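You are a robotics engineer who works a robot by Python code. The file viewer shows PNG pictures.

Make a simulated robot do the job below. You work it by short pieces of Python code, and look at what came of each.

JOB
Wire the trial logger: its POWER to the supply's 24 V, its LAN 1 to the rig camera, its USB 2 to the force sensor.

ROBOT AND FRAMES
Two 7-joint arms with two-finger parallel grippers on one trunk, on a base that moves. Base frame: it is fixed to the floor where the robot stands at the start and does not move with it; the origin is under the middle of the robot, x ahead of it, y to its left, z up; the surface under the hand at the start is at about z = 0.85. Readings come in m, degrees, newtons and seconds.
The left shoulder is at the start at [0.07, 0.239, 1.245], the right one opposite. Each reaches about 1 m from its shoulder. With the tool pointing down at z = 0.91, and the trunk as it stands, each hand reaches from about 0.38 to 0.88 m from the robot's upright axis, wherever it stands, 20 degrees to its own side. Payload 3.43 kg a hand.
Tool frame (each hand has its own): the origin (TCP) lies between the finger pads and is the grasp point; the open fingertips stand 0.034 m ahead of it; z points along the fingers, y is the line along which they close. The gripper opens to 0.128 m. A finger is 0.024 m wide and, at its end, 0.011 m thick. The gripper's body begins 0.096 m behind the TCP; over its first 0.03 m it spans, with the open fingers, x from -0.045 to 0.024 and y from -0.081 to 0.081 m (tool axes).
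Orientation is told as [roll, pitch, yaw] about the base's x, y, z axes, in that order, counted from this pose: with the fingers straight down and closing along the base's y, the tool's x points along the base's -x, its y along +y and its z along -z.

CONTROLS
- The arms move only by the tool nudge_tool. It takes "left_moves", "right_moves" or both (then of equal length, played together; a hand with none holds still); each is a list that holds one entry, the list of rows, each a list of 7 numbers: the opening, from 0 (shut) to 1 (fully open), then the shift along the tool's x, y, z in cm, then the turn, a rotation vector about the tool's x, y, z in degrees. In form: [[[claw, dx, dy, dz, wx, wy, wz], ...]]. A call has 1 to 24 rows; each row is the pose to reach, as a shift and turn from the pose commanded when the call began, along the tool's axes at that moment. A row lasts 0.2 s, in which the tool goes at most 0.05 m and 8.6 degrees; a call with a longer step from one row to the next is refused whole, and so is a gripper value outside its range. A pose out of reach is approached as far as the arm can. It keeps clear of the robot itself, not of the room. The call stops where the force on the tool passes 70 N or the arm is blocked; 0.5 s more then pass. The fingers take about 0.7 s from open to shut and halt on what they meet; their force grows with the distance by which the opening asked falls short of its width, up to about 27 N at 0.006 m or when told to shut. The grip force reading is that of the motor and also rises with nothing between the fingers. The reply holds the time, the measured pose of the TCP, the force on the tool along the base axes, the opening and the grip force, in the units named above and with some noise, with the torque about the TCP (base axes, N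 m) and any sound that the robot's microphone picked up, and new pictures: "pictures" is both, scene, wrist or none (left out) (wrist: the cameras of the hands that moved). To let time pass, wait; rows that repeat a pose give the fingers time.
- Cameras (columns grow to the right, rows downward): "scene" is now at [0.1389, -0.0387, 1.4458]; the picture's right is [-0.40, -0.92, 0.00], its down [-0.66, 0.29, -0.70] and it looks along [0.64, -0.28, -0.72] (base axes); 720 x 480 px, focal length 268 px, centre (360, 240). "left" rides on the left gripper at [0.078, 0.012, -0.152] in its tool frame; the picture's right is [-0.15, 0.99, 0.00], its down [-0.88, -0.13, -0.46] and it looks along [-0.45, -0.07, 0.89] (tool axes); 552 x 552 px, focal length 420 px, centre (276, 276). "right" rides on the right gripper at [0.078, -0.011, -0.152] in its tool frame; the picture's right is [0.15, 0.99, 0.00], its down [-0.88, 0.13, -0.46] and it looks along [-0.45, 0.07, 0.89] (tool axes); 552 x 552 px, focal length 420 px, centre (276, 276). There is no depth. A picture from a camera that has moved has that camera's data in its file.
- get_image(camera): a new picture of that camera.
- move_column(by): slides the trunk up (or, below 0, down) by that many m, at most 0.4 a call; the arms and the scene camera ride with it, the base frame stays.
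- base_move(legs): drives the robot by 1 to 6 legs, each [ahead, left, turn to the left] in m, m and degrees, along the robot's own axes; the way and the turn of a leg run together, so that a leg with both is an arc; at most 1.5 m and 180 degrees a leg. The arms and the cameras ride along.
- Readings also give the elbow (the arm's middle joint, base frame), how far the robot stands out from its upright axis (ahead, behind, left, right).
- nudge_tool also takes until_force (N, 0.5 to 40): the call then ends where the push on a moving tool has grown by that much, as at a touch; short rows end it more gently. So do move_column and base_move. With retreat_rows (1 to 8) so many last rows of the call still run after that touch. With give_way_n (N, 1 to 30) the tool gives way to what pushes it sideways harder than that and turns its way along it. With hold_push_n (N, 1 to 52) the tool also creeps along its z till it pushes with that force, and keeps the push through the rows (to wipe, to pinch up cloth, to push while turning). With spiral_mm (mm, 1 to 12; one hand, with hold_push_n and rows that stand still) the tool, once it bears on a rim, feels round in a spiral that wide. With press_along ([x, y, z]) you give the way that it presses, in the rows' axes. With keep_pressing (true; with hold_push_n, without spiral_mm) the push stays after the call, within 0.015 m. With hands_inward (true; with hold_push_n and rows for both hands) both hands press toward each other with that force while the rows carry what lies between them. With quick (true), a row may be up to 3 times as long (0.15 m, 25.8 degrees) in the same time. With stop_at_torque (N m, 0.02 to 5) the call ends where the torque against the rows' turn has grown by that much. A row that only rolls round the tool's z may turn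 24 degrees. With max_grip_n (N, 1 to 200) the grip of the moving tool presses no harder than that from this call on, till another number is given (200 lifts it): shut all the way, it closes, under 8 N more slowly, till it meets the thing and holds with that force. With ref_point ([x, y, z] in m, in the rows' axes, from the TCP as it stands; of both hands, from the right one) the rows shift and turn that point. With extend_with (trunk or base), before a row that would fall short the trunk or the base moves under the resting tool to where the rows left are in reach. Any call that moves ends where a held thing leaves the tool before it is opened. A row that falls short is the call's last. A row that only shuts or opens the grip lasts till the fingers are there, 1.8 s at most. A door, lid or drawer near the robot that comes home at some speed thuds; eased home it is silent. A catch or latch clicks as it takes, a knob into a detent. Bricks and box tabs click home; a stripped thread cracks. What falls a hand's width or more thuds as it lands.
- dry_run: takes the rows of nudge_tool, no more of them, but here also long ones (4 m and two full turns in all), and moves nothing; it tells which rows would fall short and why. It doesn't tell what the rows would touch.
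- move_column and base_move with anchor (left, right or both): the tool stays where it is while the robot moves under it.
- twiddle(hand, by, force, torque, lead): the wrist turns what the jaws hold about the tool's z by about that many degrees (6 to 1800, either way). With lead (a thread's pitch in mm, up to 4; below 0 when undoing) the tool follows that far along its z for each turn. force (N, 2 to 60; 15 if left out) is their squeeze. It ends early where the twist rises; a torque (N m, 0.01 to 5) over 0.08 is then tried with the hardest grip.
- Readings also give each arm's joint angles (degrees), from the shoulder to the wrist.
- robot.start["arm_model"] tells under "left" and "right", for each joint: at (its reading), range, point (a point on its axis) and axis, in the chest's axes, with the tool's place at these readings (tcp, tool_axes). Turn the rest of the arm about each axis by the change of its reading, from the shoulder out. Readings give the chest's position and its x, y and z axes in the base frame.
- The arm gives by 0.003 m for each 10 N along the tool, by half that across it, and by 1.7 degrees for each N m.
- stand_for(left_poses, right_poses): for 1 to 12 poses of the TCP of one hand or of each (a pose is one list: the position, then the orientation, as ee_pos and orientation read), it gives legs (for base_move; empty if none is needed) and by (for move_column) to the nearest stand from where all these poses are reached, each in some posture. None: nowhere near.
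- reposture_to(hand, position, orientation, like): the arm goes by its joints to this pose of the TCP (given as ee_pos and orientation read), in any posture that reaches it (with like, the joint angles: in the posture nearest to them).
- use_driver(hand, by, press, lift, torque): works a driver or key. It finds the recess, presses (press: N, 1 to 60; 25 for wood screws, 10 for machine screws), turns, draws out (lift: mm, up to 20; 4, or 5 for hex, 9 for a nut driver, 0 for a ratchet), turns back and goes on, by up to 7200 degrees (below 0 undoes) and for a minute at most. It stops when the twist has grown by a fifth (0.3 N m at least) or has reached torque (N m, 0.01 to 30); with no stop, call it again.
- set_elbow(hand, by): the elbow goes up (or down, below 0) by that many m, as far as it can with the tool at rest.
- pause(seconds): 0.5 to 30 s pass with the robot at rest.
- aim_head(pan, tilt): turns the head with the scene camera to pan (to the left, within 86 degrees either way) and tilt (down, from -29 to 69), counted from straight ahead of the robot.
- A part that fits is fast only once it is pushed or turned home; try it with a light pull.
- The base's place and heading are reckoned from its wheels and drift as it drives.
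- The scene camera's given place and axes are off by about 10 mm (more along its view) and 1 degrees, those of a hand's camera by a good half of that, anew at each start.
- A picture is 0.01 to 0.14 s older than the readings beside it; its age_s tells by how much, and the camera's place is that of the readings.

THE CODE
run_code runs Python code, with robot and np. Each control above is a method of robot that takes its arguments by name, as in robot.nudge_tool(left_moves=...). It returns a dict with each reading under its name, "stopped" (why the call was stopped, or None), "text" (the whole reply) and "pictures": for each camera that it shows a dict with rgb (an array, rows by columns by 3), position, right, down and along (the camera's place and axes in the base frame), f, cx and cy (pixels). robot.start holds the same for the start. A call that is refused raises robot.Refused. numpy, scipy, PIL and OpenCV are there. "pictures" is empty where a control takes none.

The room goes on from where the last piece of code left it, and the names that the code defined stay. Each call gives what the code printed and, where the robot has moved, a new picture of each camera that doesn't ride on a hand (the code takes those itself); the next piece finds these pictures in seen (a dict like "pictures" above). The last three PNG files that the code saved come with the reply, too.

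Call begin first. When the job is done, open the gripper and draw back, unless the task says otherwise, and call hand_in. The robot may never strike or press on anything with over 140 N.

Request:
begin()

```text
The code runs in /workdir/runs/start0.
t: 0.0
left_ee_pos: [0.6547, 0.0411, 1.149]
left_orientation: [0.2, 0.0, -0.1]
left_force: [0.1, -0.1, 0.3]
left_ft_torque: [0.01, -0.02, 0.03]
left_grip_width: 0.128
left_gripper_force: 0.0
left_joint angles: [97.7, 15.9, -79.8, 80.3, -84.8, 103.3, -114.4]
left_elbow: [0.485, 0.3264, 1.3057]
right_ee_pos: [0.3813, -0.4021, 1.2149]
right_orientation: [0.1, 0.1, -0.1]
right_force: [0.7, 0.4, -0.4]
right_ft_torque: [0.0, 0.03, -0.01]
right_grip_width: 0.1283
right_gripper_force: 0.0
right_joint angles: [-5.1, 116.2, 25.9, 127.6, -57.6, 88.6, -135.5]
right_elbow: [0.1155, -0.6153, 1.4468]
trunk travel left (down, up): [-0.725, 0.215]
robot x, y, heading: [0.0001, 0.0003, 0.1]
stands out: [0.707, 0.299, 0.401, 0.706]
chest position: [0.0044, -0.0028, 1.2443]
chest axes: [[1.0, 0.0, -0.0036], [0.0, 1.0, 0.0015], [0.0036, -0.0015, 1.0]]
head pan, tilt: [-23.6, 45.6]
at 0 s; pictures: scene
```

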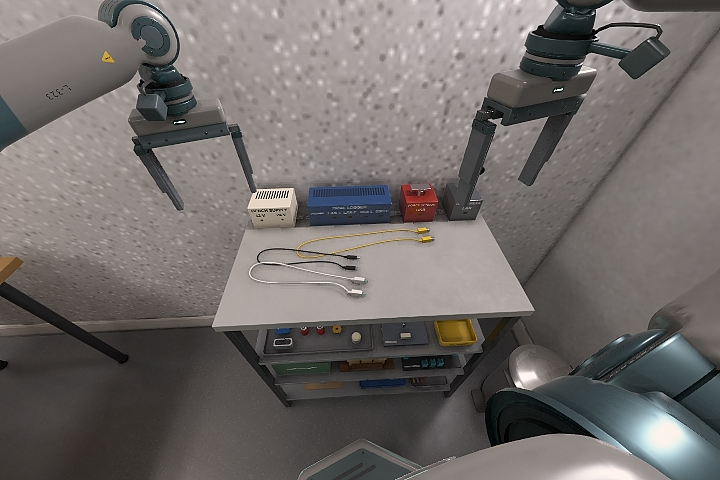

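```python
from PIL import Image
import cv2
print(robot.start.keys())
print(robot.start['arm_model'])
def save(p,name,scale=1,crop=None):
    im=Image.fromarray(np.asarray(p['rgb']).astype(np.uint8))
    if crop: im=im.crop(crop)
    if scale!=1: im=im.resize((int(im.width*scale),int(im.height*scale)),Image.LANCZOS)
    im.save(name)
r=robot.get_image(camera='scene')
print(r.keys()); 
p=r['pictures']['scene']; print({k:v for k,v in p.items() if k!='rgb'})
save(p,'s.png',4,(200,160,540,340))
for c in ['left','right']:
    p=robot.get_image(camera=c)['pictures'][c]; save(p,c+'.png',1.5);print({k:v for k,v in p.items() if k!='rgb'})
```

```text
dict_keys(['stopped', 'text', 't', 'left_ee_pos', 'left_orientation', 'left_force', 'left_ft_torque', 'left_grip_width', 'left_gripper_force', 'left_joint angles', 'left_elbow', 'right_ee_pos', 'right_orientation', 'right_force', 'right_ft_torque', 'right_grip_width', 'right_gripper_force', 'right_joint angles', 'right_elbow', 'trunk travel left (down, up)', 'robot x, y, heading', 'stands out', 'chest position', 'chest axes', 'head pan, tilt', 'pictures', 'arm_model'])
{'left': {'at': [97.68, 15.92, -79.75, 80.27, -84.77, 103.27, -114.4], 'range': [[-66.0, 170.0], [-23.0, 147.0], [-147.0, 147.0], [2.0, 144.0], [-164.0, 164.0], [-115.0, 115.0], [-172.0, 172.0]], 'point': [[0.0656, 0.1651, 0.0004], [0.0656, 0.2413, 0.0002], [0.188, 0.2766, 0.0171], [0.4816, 0.328, 0.0636], [0.554, 0.2466, 0.0918], [0.6457, 0.0439, 0.1453], [0.646, 0.0437, 0.0903]], 'axis': [[0.0, -1.0, 0.0015], [-0.1372, 0.0015, 0.9905], [-0.9525, -0.2745, -0.1315], [0.1833, -0.1725, -0.9678], [-0.4006, 0.8859, -0.2338], [0.9107, 0.413, 0.0047], [-0.006, 0.002, 1.0]], 'slides': [False, False, False, False, False, False, False], 'tcp': [0.6471, 0.0434, -0.0907], 'tool_axes':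 [[-1.0, 0.0001, -0.006], [0.0001, 1.0, -0.002], [0.006, -0.002, -1.0]]}, 'right': {'at': [-5.12, 116.24, 25.93, 127.6, -57.55, 88.61, -135.52], 'range': [[-66.0, 170.0], [-23.0, 147.0], [-147.0, 147.0], [2.0, 144.0], [-164.0, 164.0], [-115.0, 115.0], [-172.0, 172.0]], 'point': [[0.0656, -0.1615, 0.0008], [0.0656, -0.2376, 0.0009], [0.0704, -0.3528, 0.0577], [0.1122, -0.6153, 0.2005], [0.2085, -0.5591, 0.2158], [0.3718, -0.3988, 0.2109], [0.3721, -0.3989, 0.1559]], 'axis': [[0.0, -1.0, 0.0015], [-0.9963, 0.0001, 0.0858], [0.0379, -0.8963, 0.4418], [-0.3665, 0.3989, 0.8406], [0.7134, 0.7004, -0.0214], [-0.7007, 0.7135, -0.0057], [0.0061, -0.002, -1.0]], 'slides': [False, False, False, False, False, False, False], 'tcp': [0.3732, -0.3993, -0.0251], 'tool_axes': [[-1.0, -0.0001, -0.0061], [-0.0001, 1.0, -0.002], [0.0061, -0.002, -1.0]]}}
dict_keys(['stopped', 'text', 'taken', 'pictures'])
{'position': array([ 0.1389, -0.0387,  1.4458]), 'right': array([-3.996e-01, -9.167e-01,  1.000e-04]), 'down': array([-0.6573,  0.2865, -0.6971]), 'along': array([ 0.639 , -0.2786, -0.717 ]), 'f': 268.0, 'cx': 360.0, 'cy': 240.0, 'age_s': 0.023}
{'position': array([0.5772, 0.0505, 1.3021]), 'right': array([1.477e-01, 9.890e-01, 4.000e-04]), 'down': array([ 0.8812, -0.1317,  0.4539]), 'along': array([ 0.4491, -0.0667, -0.8911]), 'f': 419.9, 'cx': 276.0, 'cy': 276.0, 'age_s': 0.042}
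{'position': array([ 0.3039, -0.4142,  1.3665]), 'right': array([-1.471e-01,  9.891e-01,  7.000e-04]), 'down': array([0.8809, 0.1306, 0.455 ]), 'along': array([ 0.4499,  0.0675, -0.8905]), 'f': 419.9, 'cx': 276.0, 'cy': 276.0, 'age_s': 0.043}
at 0 s; pictures: s.png, left.png, right.png
```

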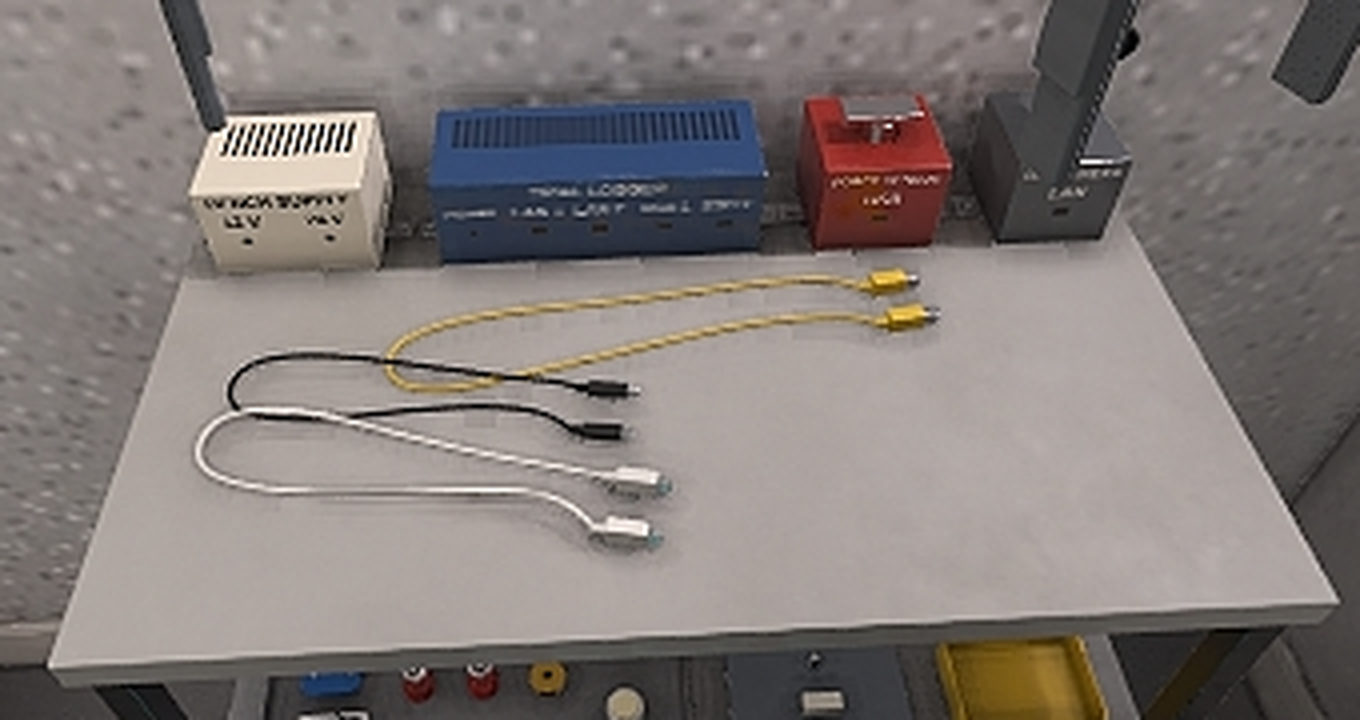

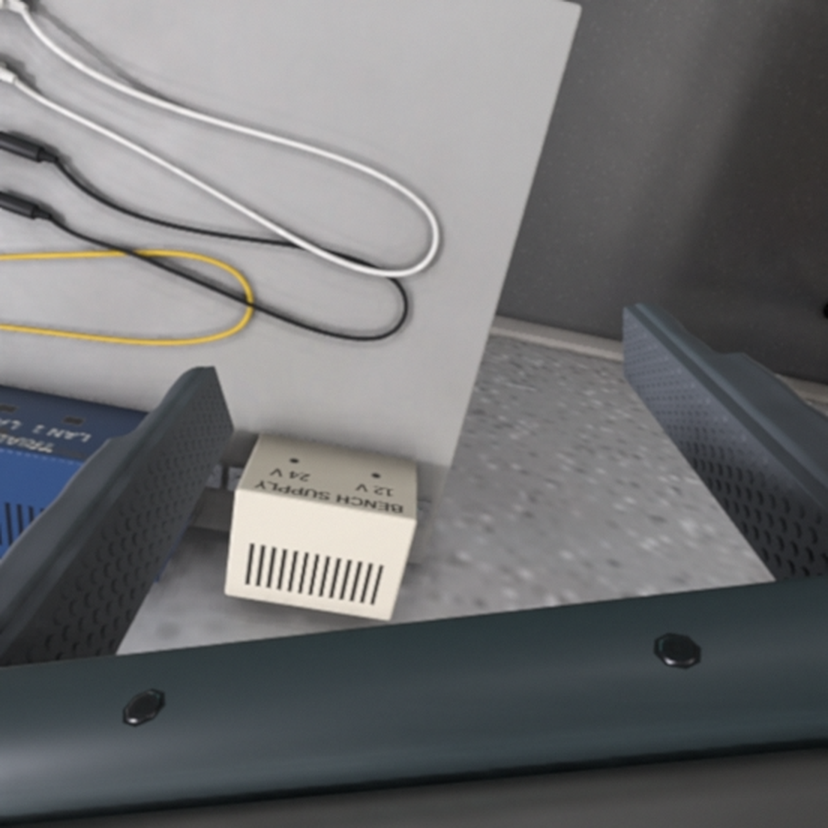

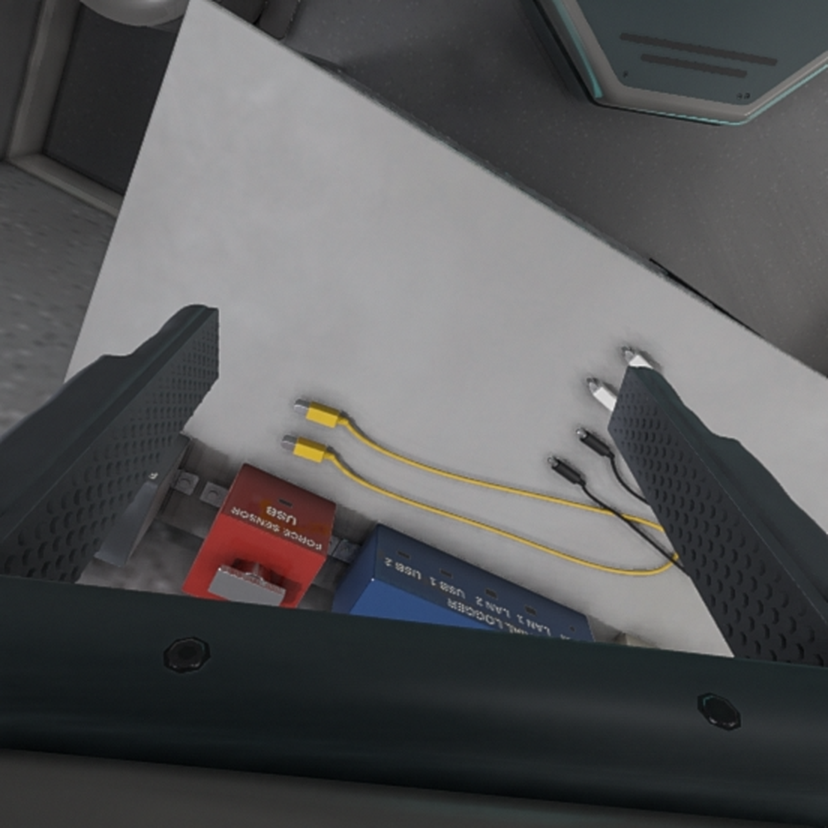

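```python
from scipy.spatial.transform import Rotation as Rot
np.set_printoptions(precision=4,suppress=True,linewidth=150)
def ray(p,u,v):
    d=np.array(p['along'])+np.array(p['right'])*(u-p['cx'])/p['f']+np.array(p['down'])*(v-p['cy'])/p['f']
    return np.array(p['position']),d/np.linalg.norm(d)
def onz(p,u,v,z=0.85):
    o,d=ray(p,u,v); return o+d*(z-o[2])/d[2]
def proj(p,X):
    d=np.array(X)-p['position']; z=d@p['along']
    return np.array([p['cx']+p['f']*(d@p['right'])/z,p['cy']+p['f']*(d@p['down'])/z])
def tri(rays):
    A=np.zeros((3,3));b=np.zeros(3)
    for o,d in rays:
        M=np.eye(3)-np.outer(d,d);A+=M;b+=M@o
    X=np.linalg.solve(A,b)
    return X,[np.linalg.norm(np.cross(X-o,d)) for o,d in rays]
S0=robot.get_image(camera='scene')['pictures']['scene']
L0=robot.get_image(camera='left')['pictures']['left']
R0=robot.get_image(camera='right')['pictures']['right']
def sc(u,v): return (200+u/4,160+v/4)
for n,(u,v) in dict(FL=(50,665),FR=(1338,603),supL=(218,270),supR=(380,267),logL=(441,263),logR=(760,252),senL=(813,249),senR=(930,246),camL=(997,242),camR=(1102,239),y1=(890,281),y2=(908,318),b1=(608,388),b2=(602,431),w1=(636,478),w2=(625,528)).items():
    print(n,onz(S0,*sc(u,v)))
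print('L', onz(L0,580/1.5,5/1.5), onz(L0,258/1.5,434/1.5), onz(L0,416/1.5,459/1.5))
print('R', onz(R0,322/1.5,412/1.5,.857), onz(R0,310/1.5,448/1.5,.857), onz(R0,567/1.5,470/1.5,.857))
print('24V',tri([ray(S0,*sc(330,238)),ray(L0,294/1.5,461/1.5)]))
print('12V',tri([ray(S0,*sc(248,241)),ray(L0,376/1.5,475/1.5)]))
print('USBs',tri([ray(S0,*sc(880,217)),ray(R0,286/1.5,503/1.5)]))
print('USB2',tri([ray(S0,*sc(725,223)),ray(R0,404/1.5,554/1.5)]))
print('LAN1',tri([ray(S0,*sc(540,230)),ray(R0,535/1.5,609/1.5),ray(L0,73/1.5,421/1.5)]))
```

```text
FL [0.5486 0.1626 0.85  ]
FR [ 0.2747 -0.5676  0.85  ]
supL [0.8587 0.0213 0.85  ]
supR [ 0.8096 -0.1002  0.85  ]
logL [ 0.7944 -0.1471  0.85  ]
logR [ 0.7021 -0.3924  0.85  ]
senL [ 0.6878 -0.4344  0.85  ]
senR [ 0.6522 -0.5254  0.85  ]
camL [ 0.6341 -0.5795  0.85  ]
camR [ 0.6021 -0.6623  0.85  ]
y1 [ 0.6297 -0.4718  0.85  ]
y2 [ 0.5887 -0.4619  0.85  ]
b1 [ 0.6157 -0.2211  0.85  ]
b2 [ 0.5806 -0.2021  0.85  ]
w1 [ 0.534 -0.208  0.85 ]
w2 [ 0.5004 -0.1856  0.85  ]
L [0.5451 0.1571 0.85  ] [ 0.8043 -0.1124  0.85  ] [0.8471 0.0121 0.85  ]
R [ 0.5715 -0.4584  0.857 ] [ 0.6108 -0.4664  0.857 ] [ 0.5991 -0.2227  0.857 ]
24V (array([ 0.8036, -0.0706,  0.9   ]), [np.float64(0.003252413953789064), np.float64(0.0032524139537890543)])
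12V (array([ 0.8251, -0.0125,  0.8997]), [np.float64(0.0032996756563110864), np.float64(0.0032996756563110053)])
USBs (array([ 0.6631, -0.4806,  0.883 ]), [np.float64(0.004761250670602583), np.float64(0.004761250670602882)])
USB2 (array([ 0.7075, -0.3633,  0.8819]), [np.float64(0.004588814081108172), np.float64(0.004588814081108083)])
LAN1 (array([ 0.7495, -0.2239,  0.8931]), [np.float64(0.004057051968944545), np.float64(0.005172736954718114), np.float64(0.0038663503001069234)])
at 0 s; pictures: none, as the robot has not moved
```

```python
th=np.radians(-20.6); A=np.array([np.cos(th),np.sin(th),0]); B=np.array([-np.sin(th),np.cos(th),0])
def ab(X): return np.array([X@A,X@B,X[2]])
for uv in [(527,282),(0,336),(200,327),(590,340),(540,365),(360,440),(420,468)]:
    print(uv,ab(onz(S0,*uv,0.0)))
r=robot.aim_head(pan=-70,tilt=35)
save(r['pictures']['scene'],'a.png',1.5); Sa=r['pictures']['scene']
r=robot.aim_head(pan=40,tilt=40)
save(r['pictures']['scene'],'b.png',1.5); Sb=r['pictures']['scene']
r=robot.aim_head(pan=-20,tilt=45)
print(r['text'])
```

```text
(527, 282) [ 1.1093 -1.1292 -0.    ]
(0, 336) [0.9046 1.9847 0.    ]
(200, 327) [0.9015 0.8897 0.    ]
(590, 340) [ 0.713  -1.2885  0.    ]
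(540, 365) [ 0.5981 -0.944   0.    ]
(360, 440) [0.3327 0.0028 0.    ]
(420, 468) [ 0.2269 -0.2391  0.    ]
t: 5.5
left_ee_pos: [0.655, 0.0409, 1.1491]
left_orientation: [0.2, 0.0, -0.1]
left_force: [-0.2, 0.1, 0.0]
left_ft_torque: [-0.01, 0.0, 0.01]
left_grip_width: 0.128
left_gripper_force: 0.0
left_joint angles: [97.7, 15.8, -79.8, 80.1, -84.7, 103.3, -114.5]
left_elbow: [0.4833, 0.3248, 1.3094]
right_ee_pos: [0.3812, -0.4023, 1.2146]
right_orientation: [0.1, 0.1, -0.1]
right_force: [-0.3, 0.4, 0.2]
right_ft_torque: [0.01, 0.0, 0.0]
right_grip_width: 0.1283
right_gripper_force: 0.0
right_joint angles: [-5.1, 116.2, 25.9, 127.6, -57.5, 88.6, -135.6]
right_elbow: [0.116, -0.6174, 1.4438]
trunk travel left (down, up): [-0.725, 0.215]
robot x, y, heading: [0.0001, 0.0003, 0.1]
stands out: [0.708, 0.299, 0.401, 0.707]
chest position: [0.0044, -0.0028, 1.2443]
chest axes: [[1.0, 0.0, -0.0036], [0.0, 1.0, 0.0015], [0.0036, -0.0015, 1.0]]
head pan, tilt: [-20.1, 44.9]
at 6 s; pictures: scene, a.png, b.png
```

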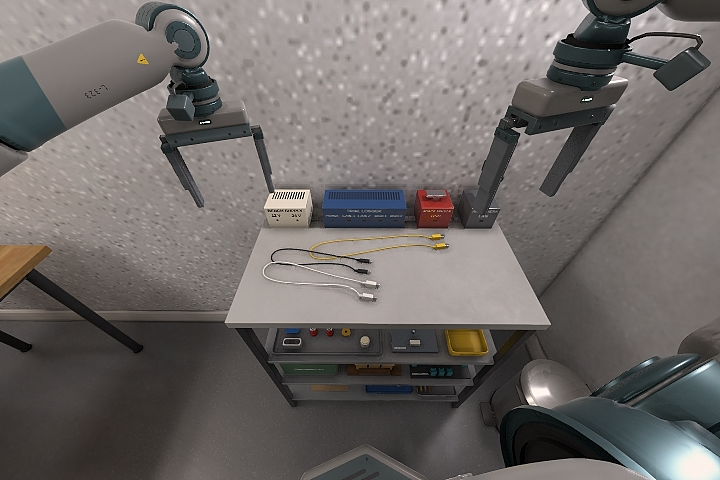

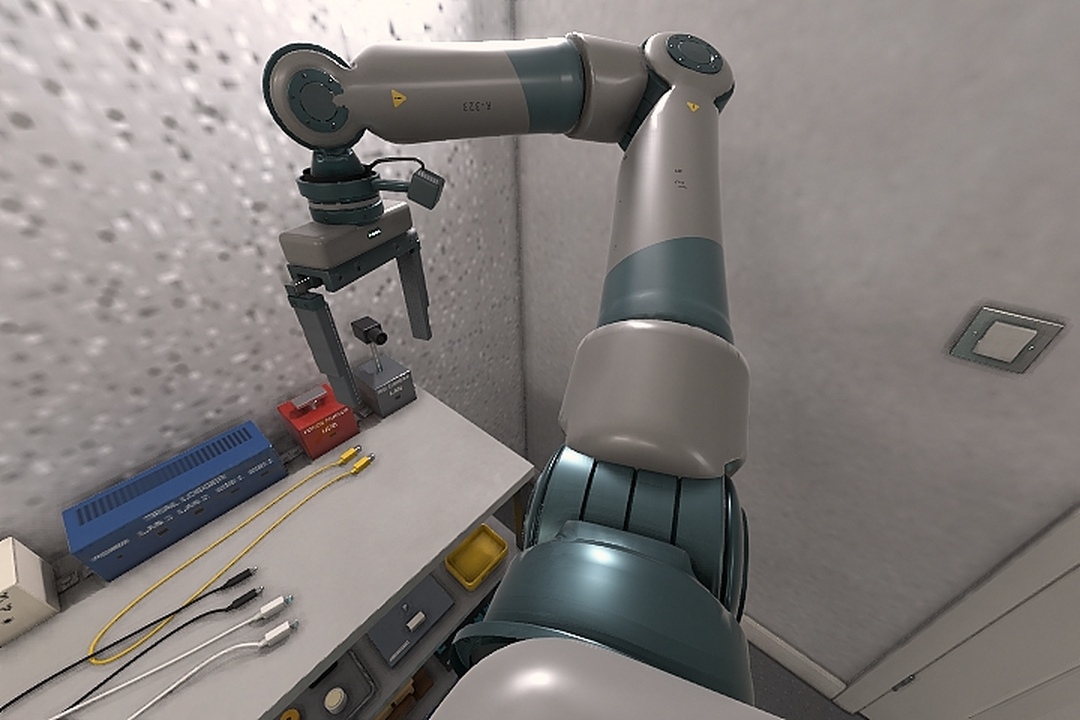

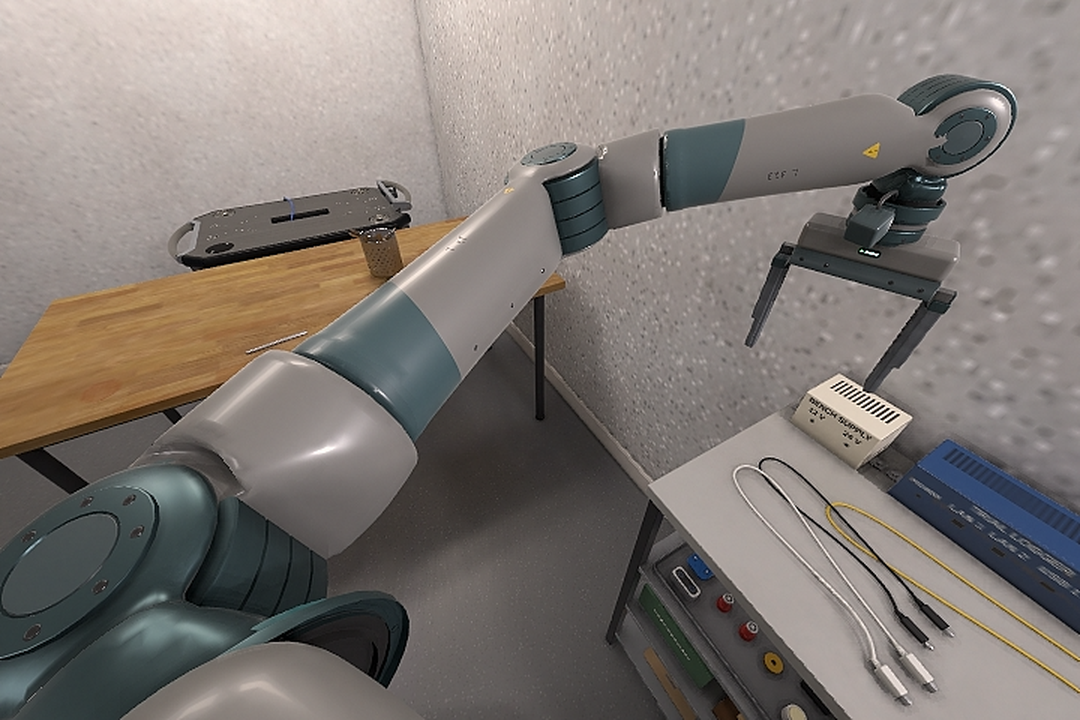

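```python
r=robot.base_move(legs=[[0,0,-20.6],[0.05,0,0]])
print(r['text'])
```

```text
t: 8.4
left_ee_pos: [0.672, -0.2139, 1.1507]
left_orientation: [0.1, -0.1, -21.0]
left_force: [-0.2, -0.2, 0.0]
left_ft_torque: [-0.04, -0.02, 0.04]
left_grip_width: 0.128
left_gripper_force: 0.0
left_joint angles: [97.7, 15.9, -79.8, 80.3, -84.7, 103.3, -114.4]
left_elbow: [0.6149, 0.1134, 1.304]
right_ee_pos: [0.2572, -0.5291, 1.215]
right_orientation: [0.2, 0.1, -20.9]
right_force: [-0.4, -0.1, -0.2]
right_ft_torque: [-0.02, -0.01, -0.01]
right_grip_width: 0.1283
right_gripper_force: 0.0
right_joint angles: [-5.0, 116.2, 25.9, 127.6, -57.5, 88.7, -135.5]
right_elbow: [-0.0649, -0.635, 1.4415]
trunk travel left (down, up): [-0.725, 0.215]
robot x, y, heading: [0.047, -0.0159, -20.8]
stands out: [0.705, 0.299, 0.401, 0.707]
chest position: [0.0486, -0.0195, 1.2456]
chest axes: [[0.9339, -0.3574, -0.0025], [0.3574, 0.9339, 0.0014], [0.0018, -0.0022, 1.0]]
head pan, tilt: [-20.1, 44.9]
at 8 s; pictures: scene
```

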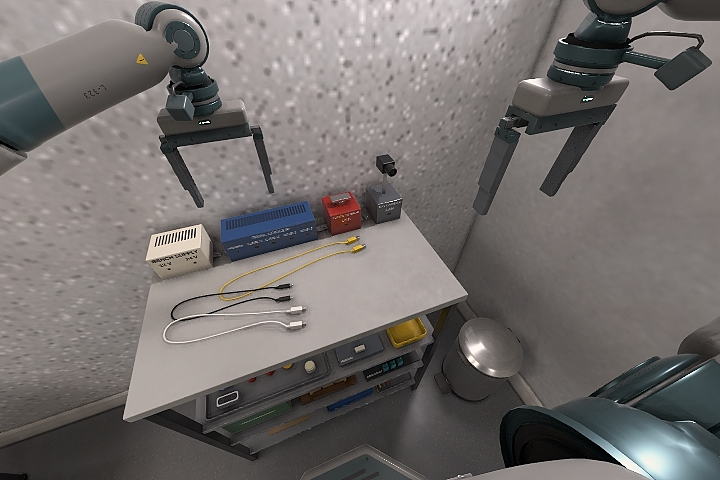

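```python
r=robot.aim_head(pan=0,tilt=45)
print(r['text'])
Rz0=np.diag([-1.,1,-1])
TF=np.stack([A,B,[0,0,1.]],1)   # table axes in base frame
def W(a,b,z): return TF@np.array([a,b,z],float)
def Rrpy(rpy): return Rot.from_euler('xyz',rpy,degrees=True).as_matrix()@Rz0
def rpy_of(R): return Rot.from_matrix(R@Rz0).as_euler('xyz',degrees=True)
def RT(roll=0,pitch=0,yaw=0): return TF@Rrpy([roll,pitch,yaw])   # orientation in table frame
last=r
def pose(h,r=None):
    r=r or last
    return np.array(r[h+'_ee_pos']),Rrpy(r[h+'_orientation'])
def show(r=None,hs=('left','right')):
    r=r or last
    for h in hs:
        p,R=pose(h,r)
        print(h,'abz',ab(p),'rpy',np.round(rpy_of(TF.T@R),1),'F',np.round(TF.T@np.array(r[h+'_force']),1),'T',np.round(TF.T@np.array(r[h+'_ft_torque']),2),'w',r[h+'_grip_width'],'gf',r[h+'_gripper_force'],'q',r[h+'_joint angles'],'elb',ab(np.array(r[h+'_elbow'])))
    if r['stopped']: print('STOPPED',r['stopped'])
show()
```

```text
t: 9.7
left_ee_pos: [0.6731, -0.2148, 1.1486]
left_orientation: [0.2, 0.0, -20.9]
left_force: [0.5, -0.3, -0.2]
left_ft_torque: [0.01, -0.02, 0.0]
left_grip_width: 0.128
left_gripper_force: 0.0
left_joint angles: [97.7, 15.9, -79.8, 80.2, -84.8, 103.3, -114.4]
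left_elbow: [0.6149, 0.1134, 1.304]
right_ee_pos: [0.2583, -0.531, 1.2156]
right_orientation: [0.2, 0.2, -20.9]
right_force: [0.5, -0.4, -0.1]
right_ft_torque: [0.02, -0.01, 0.01]
right_grip_width: 0.1283
right_gripper_force: 0.0
right_joint angles: [-5.1, 116.2, 25.9, 127.6, -57.5, 88.7, -135.6]
right_elbow: [-0.0649, -0.635, 1.4415]
trunk travel left (down, up): [-0.725, 0.215]
robot x, y, heading: [0.047, -0.0159, -20.8]
stands out: [0.707, 0.299, 0.401, 0.707]
chest position: [0.0482, -0.0207, 1.245]
chest axes: [[0.934, -0.3573, -0.0035], [0.3574, 0.934, 0.0015], [0.0027, -0.0026, 1.0]]
head pan, tilt: [0.0, 44.9]
left abz [0.7056 0.0358 1.1486] rpy [ 0.2  0.  -0.3] F [ 0.6 -0.1 -0.2] T [ 0.02 -0.02  0.  ] w 0.128 gf 0.0 q [97.7, 15.9, -79.8, 80.2, -84.8, 103.3, -114.4] elb [0.5357 0.3225 1.304 ]
right abz [ 0.4286 -0.4062  1.2156] rpy [ 0.2  0.2 -0.3] F [ 0.6 -0.2 -0.1] T [ 0.02 -0.    0.01] w 0.1283 gf 0.0 q [-5.1, 116.2, 25.9, 127.6, -57.5, 88.7, -135.6] elb [ 0.1627 -0.6172  1.4415]
at 10 s; pictures: scene
```

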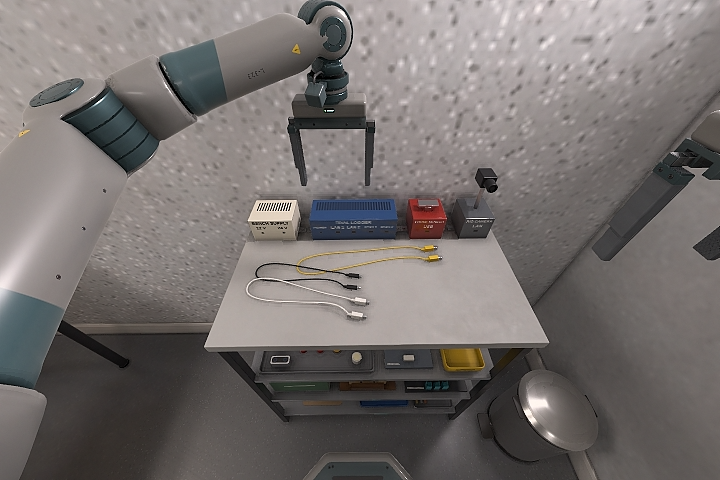

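```python
from scipy.spatial.transform import Slerp
cmd={h:pose(h) for h in ('left','right')}
grip={'left':1.0,'right':1.0}
def mkrow(h,p,R,g,base=None):
    p0,R0_=base or cmd[h]
    return [float(g)]+list(map(float,R0_.T@(p-p0)*100))+list(map(float,np.degrees(Rot.from_matrix(R0_.T@R).as_rotvec())))
def path(p0,R0_,p1,R1,v,w,smooth=True):
    d=np.linalg.norm(p1-p0); rv=Rot.from_matrix(R0_.T@R1).as_rotvec(); an=np.degrees(np.linalg.norm(rv))
    n=max(1,int(np.ceil(max(d/v,an/w)-1e-9)))
    if smooth and n>=3:
        wts=np.array([0.5]+[1.0]*(n-1)+[0.5]); ts=np.cumsum(wts)/wts.sum()
    else: ts=np.arange(1,n+1)/n
    return [(p0+(p1-p0)*t,R0_@Rot.from_rotvec(rv*t).as_matrix()) for t in ts]
def play(h,poses,g=None,**kw):
    global last
    if g is not None: grip[h]=g
    for i in range(0,len(poses),24):
        ch=poses[i:i+24]
        rows=[mkrow(h,p,R,grip[h]) for p,R in ch]
        last=robot.nudge_tool(**{h+'_moves':[rows]},**kw)
        if last['stopped']:
            cmd[h]=pose(h); print('STOPPED:',last['stopped']); return last
        cmd[h]=ch[-1]
        if any(k in kw for k in ('hold_push_n','give_way_n')): cmd[h]=pose(h)
    return last
def go(h,p=None,R=None,g=None,v=0.03,w=6,**kw):
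    p0,R0_=cmd[h]
    p=p0 if p is None else np.array(p); R=R0_ if R is None else R
    r=play(h,path(p0,R0_,p,R,v,w),g,**kw)
    pm,Rm=pose(h)
    e=np.linalg.norm(pm-p); ea=np.degrees(Rot.from_matrix(Rm.T@R).magnitude())
    if e>0.004 or ea>1.5: print('!! off target',round(e,4),round(ea,1)); print(r['text'][:600])
    return r
def dry(h,wps):
    rows=[mkrow(h,p,R,grip[h]) for p,R in wps]
    r=robot.dry_run(**{h+'_moves':[rows]}); print(r['text'])
shots=[]
def snap(c,name=None,scale=1.5,crop=None,rot=True):
    p=robot.get_image(camera=c)['pictures'][c]
    p=dict(p); p['cam']=c
    if c!='scene': p['pose']=pose(c)
    shots.append(p); p['i']=len(shots)-1
    if name: save(p,name,scale,crop)
    return p
dry('left',[(W(0.60,0.0,0.95),RT())])
go('left',W(0.60,0.0,0.95),RT()); show()
p=snap('left','l.png',2)
```

```text
every row is in reach
left abz [0.5996 0.0006 0.9495] rpy [ 0.2  0.  -0.3] F [-0.1 -0.   0.1] T [-0.04 -0.01 -0.03] w 0.128 gf 0.0 q [84.4, 17.6, -91.7, 102.7, -96.1, 87.9, -94.6] elb [0.5398 0.3323 1.2019]
right abz [ 0.4287 -0.4061  1.2156] rpy [ 0.2  0.2 -0.3] F [0.2 0.2 0. ] T [-0.01 -0.01  0.03] w 0.1283 gf 0.0 q [-5.2, 116.2, 25.9, 127.6, -57.6, 88.5, -135.5] elb [ 0.1635 -0.6174  1.4439]
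at 13 s; pictures: scene, l.png
```

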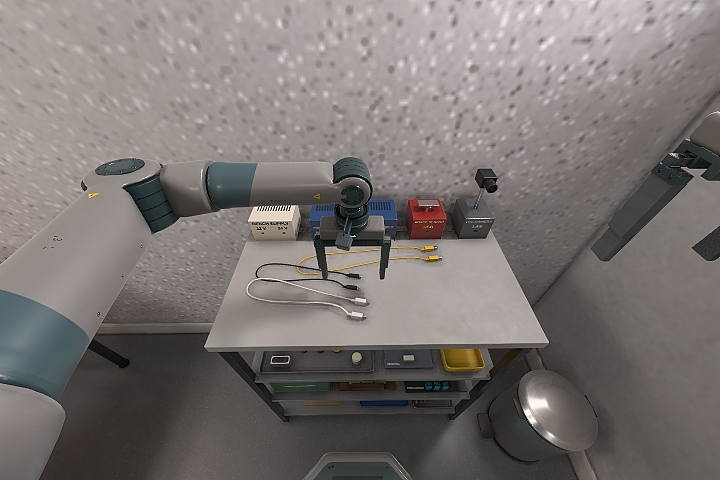

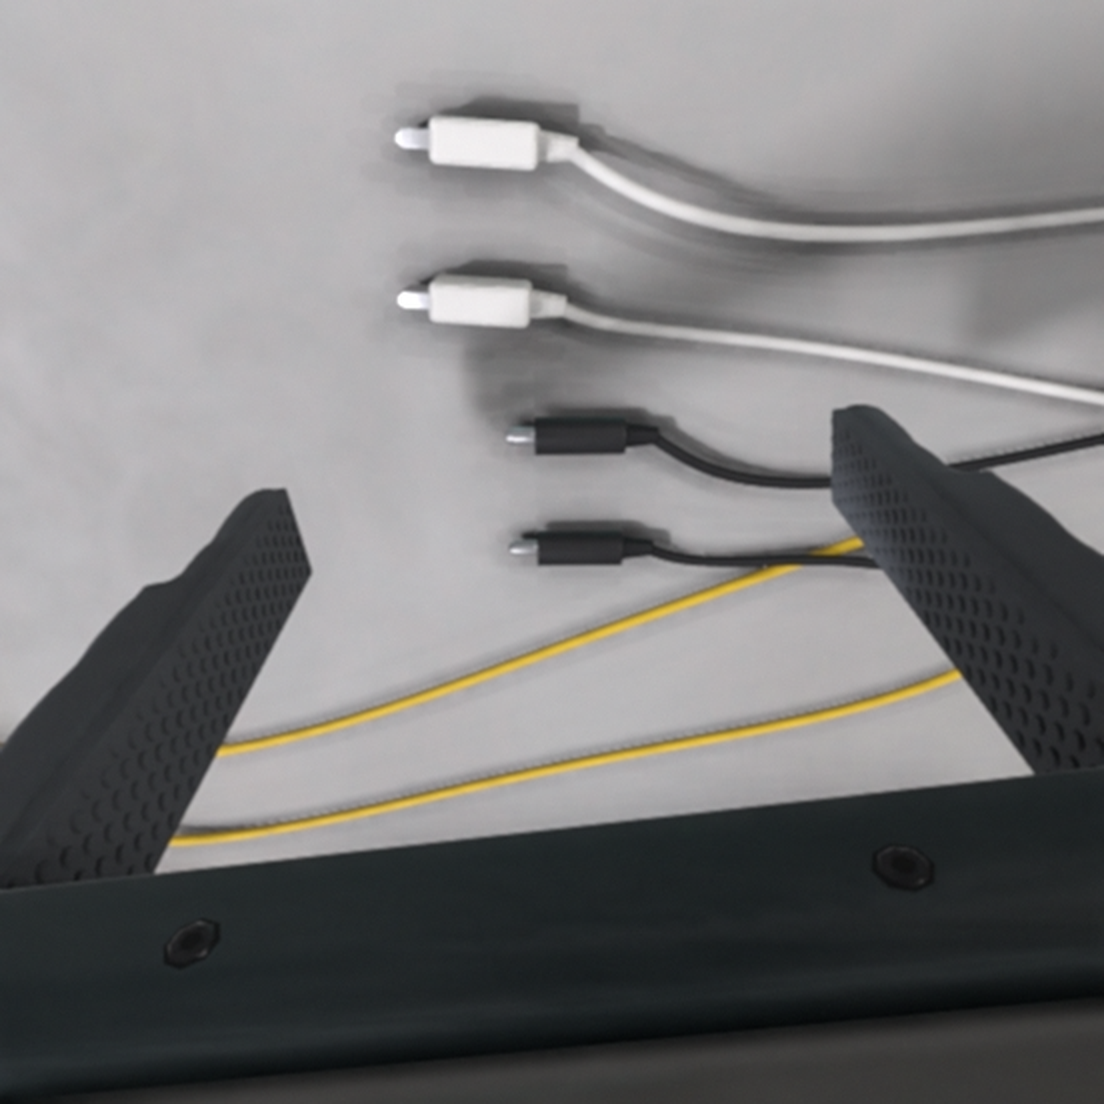

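```python
def zoom(p,X,name=None,half=60,scale=8,flip=True):
    u,v=proj(p,X); u=int(round(u));v=int(round(v))
    im=Image.fromarray(np.asarray(p['rgb']).astype(np.uint8)).crop((u-half,v-half,u+half,v+half)).resize((2*half*scale,2*half*scale),Image.BICUBIC)
    if flip: im=im.rotate(180)
    if name: im.save(name)
    return im
P1=p
save(p,'l0.png',6,(180,30,350,300))
go('left',W(0.62,0.0,0.925),RT(pitch=-35)); show()
P2=snap('left','l1.png',2)
go('left',W(0.57,0.03,0.925),RT(roll=35)); show()
P3=snap('left','l2.png',2)
```

```text
left abz [0.6188 0.0018 0.9269] rpy [ -0.1 -34.6   0.1] F [-1.1 -0.5  0.2] T [-0.01  0.03  0.03] w 0.128 gf 0.0 q [83.1, 16.9, -103.4, 119.8, -137.1, 90.3, -71.8] elb [0.5359 0.3328 1.191 ]
right abz [ 0.4287 -0.4061  1.2156] rpy [ 0.2  0.2 -0.3] F [-0.6  1.5 -0.3] T [ 0.04  0.01 -0.01] w 0.1283 gf 0.1 q [-5.3, 116.2, 25.9, 127.6, -57.6, 88.5, -135.6] elb [ 0.1635 -0.6174  1.4439]
left abz [0.5683 0.0318 0.9274] rpy [34.8  0.1 -0.1] F [0.  0.5 0.3] T [-0.01  0.03  0.  ] w 0.128 gf 0.1 q [93.8, -0.1, -114.9, 94.1, -86.0, 99.5, -87.1] elb [0.5519 0.2049 1.2667]
right abz [ 0.4286 -0.4059  1.2156] rpy [ 0.2  0.2 -0.3] F [1.  0.4 0.6] T [-0.   -0.02  0.01] w 0.1283 gf 0.1 q [-5.8, 115.8, 26.0, 128.1, -58.2, 88.2, -135.1] elb [ 0.1671 -0.618   1.448 ]
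at 17 s; pictures: scene, l0.png, l1.png, l2.png
```

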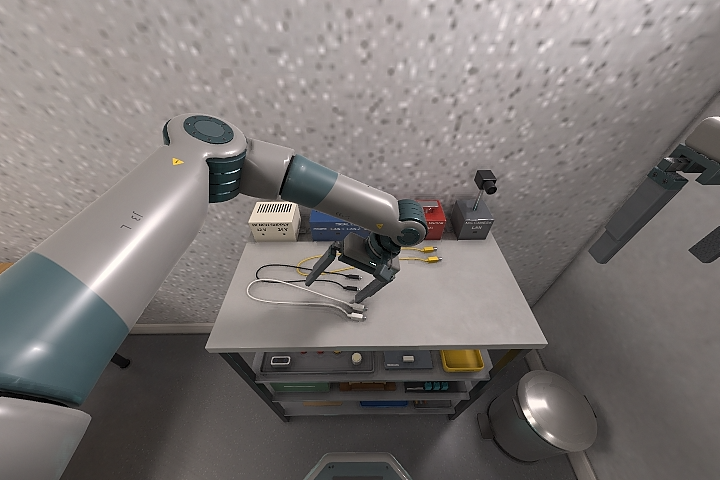

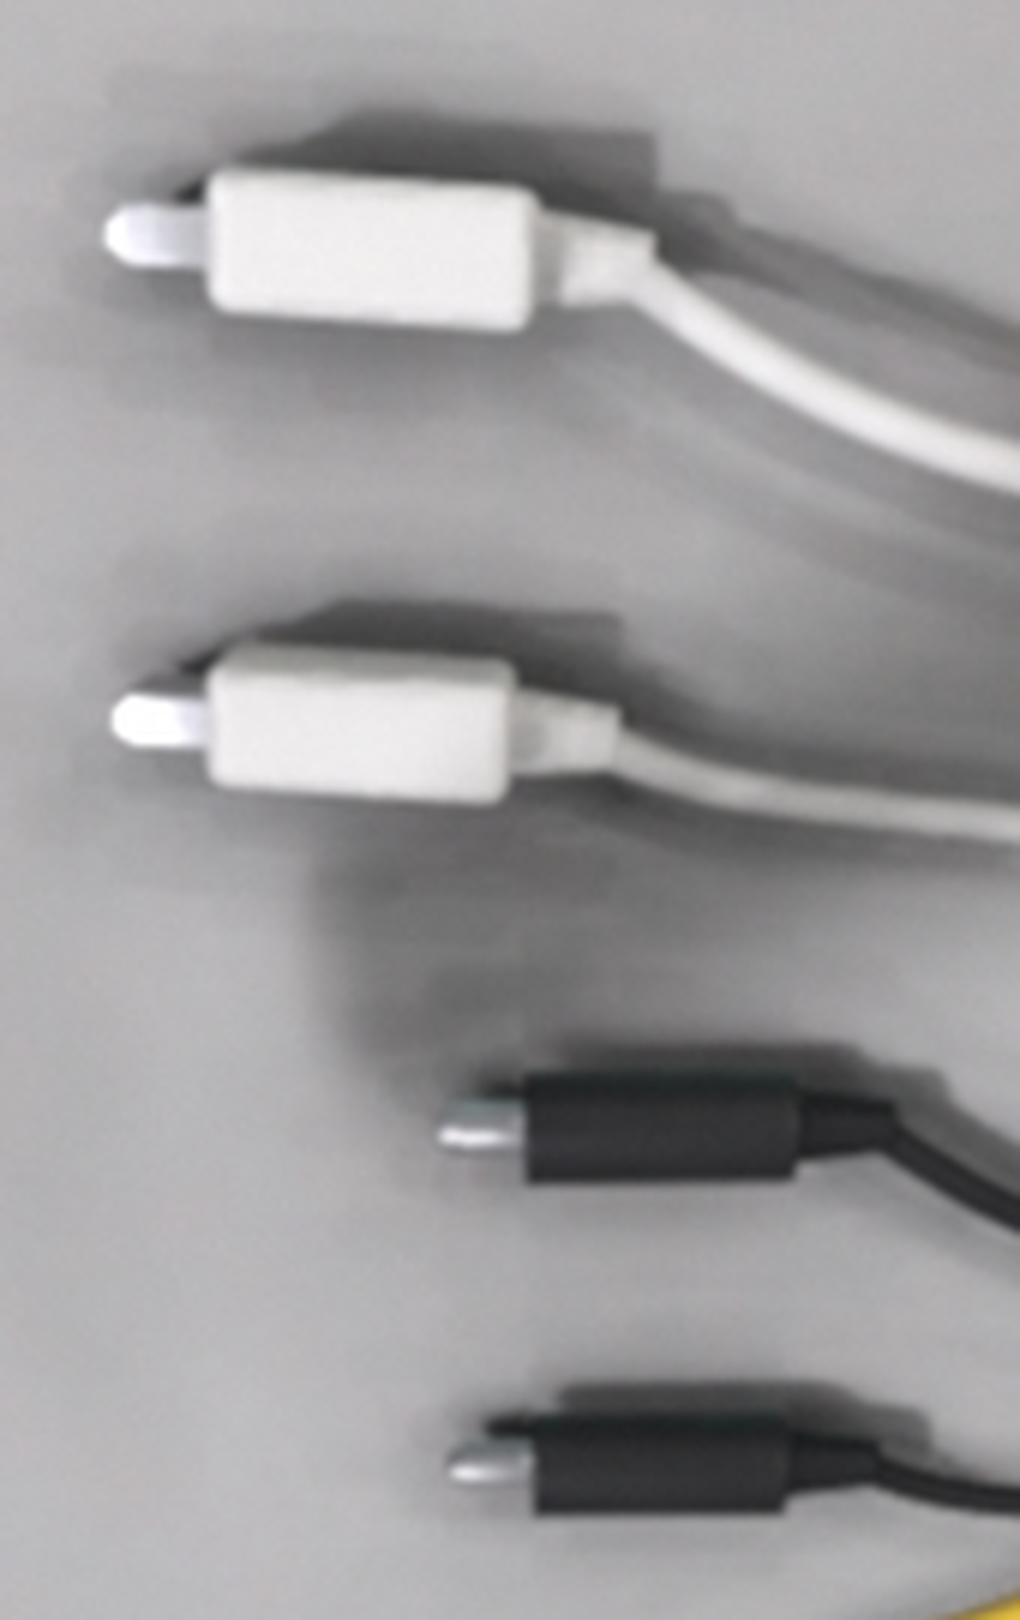

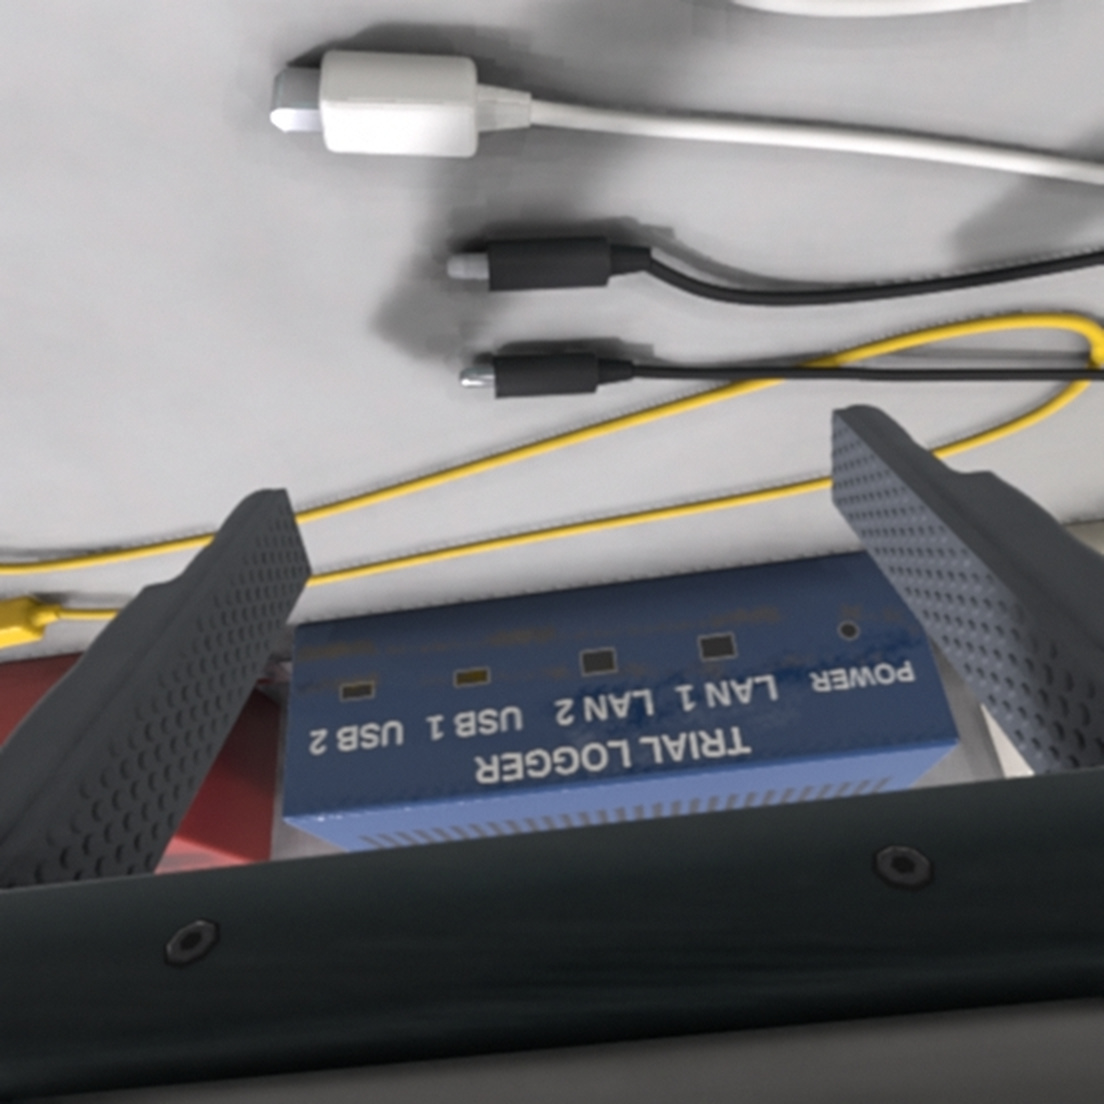

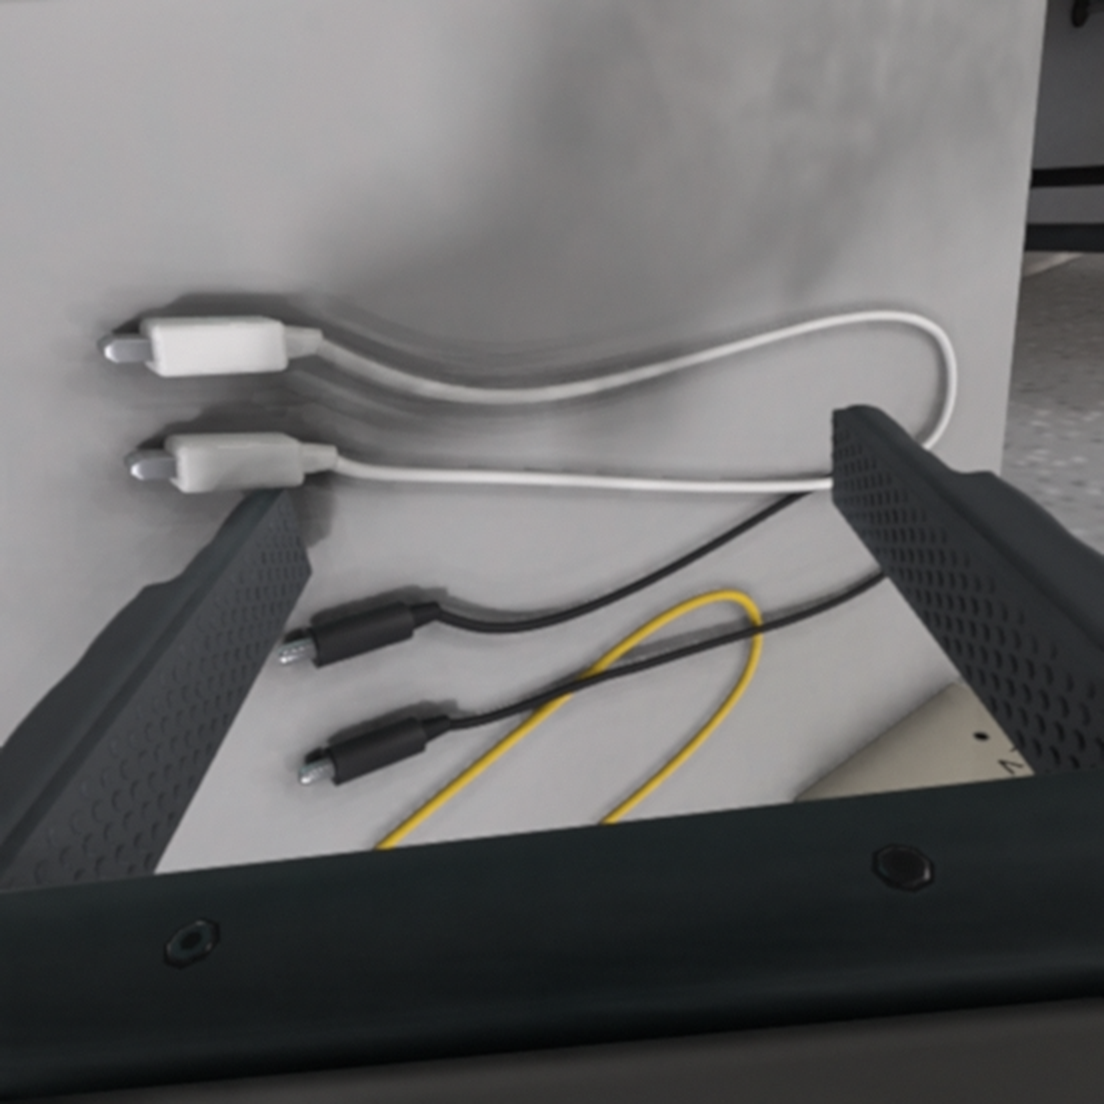

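```python
def lowest(p,R,g=1.0):
    w=0.064*g
    pts=[(sx*0.012,sy*(w+0.011),0.034) for sx in(-1,1) for sy in(-1,1)]+[(x,y,z) for x in(-0.045,0.024) for y in(-0.081,0.081) for z in (-0.096,-0.126)]+[(0.11,0,-0.15),(0.08,0,-0.125)]
    return min((p+R@np.array(q))[2] for q in pts)
print(lowest(*pose('left')))
go('left',cmd['left'][0]+np.array([0,0,0.05]))
go('left',W(0.60,0.0,0.95),RT()); show()
P4=snap('left','l.png',2)
go('left',W(0.60,0.0,1.0),RT())
dry('right',[(W(0.55,-0.25,1.1),RT()),(W(0.68,-0.22,0.96),RT())])
```

```text
0.856656573089369
!! off target 0.0046 0.1
t: 19.9
left_ee_pos: [0.5589, -0.2087, 0.9528]
left_orientation: [0.0, 0.0, -20.7]
left_force: [0.3, -0.9, -0.5]
left_ft_torque: [0.02, -0.02, 0.0]
left_grip_width: 0.128
left_gripper_force: 0.1
left_joint angles: [95.1, 16.1, -105.7, 103.1, -88.5, 75.0, -93.6]
left_elbow: [0.6203, 0.1135, 1.2776]
right_ee_pos: [0.2584, -0.5311, 1.2156]
right_orientation: [0.1, 0.1, -20.9]
right_force: [-0.9, -0.3, -0.3]
right_ft_torque: [-0.02, -0.02, 0.01]
right_grip_width: 0.1283
right_gripper_force: 0.0
right_joint angles: [-5.5, 115.9, 26.2, 127.7, -57.8, 88.7, -135.4]
right_elbow: [-0.0626, -0.6398, 1.44
left abz [0.5966 0.0013 0.9528] rpy [ 0.   0.  -0.1] F [ 0.6 -0.7 -0.5] T [ 0.03 -0.01  0.  ] w 0.128 gf 0.1 q [95.1, 16.1, -105.7, 103.1, -88.5, 75.0, -93.6] elb [0.5407 0.3245 1.2776]
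right abz [ 0.4287 -0.4062  1.2156] rpy [ 0.1  0.1 -0.3] F [-0.7 -0.6 -0.3] T [-0.01 -0.03  0.01] w 0.1283 gf 0.0 q [-5.5, 115.9, 26.2, 127.7, -57.8, 88.7, -135.4] elb [ 0.1665 -0.6209  1.44  ]
right hand would fall short: row 2 (row 2: joint 1, 2 at its end (1 is at the shoulder); short by 0.036 m and 0.0 degrees; another posture of the arm reaches the last pose; with extend_with the robot looks for a place from which the rows are in reach)
at 21 s; pictures: scene, l.png
```

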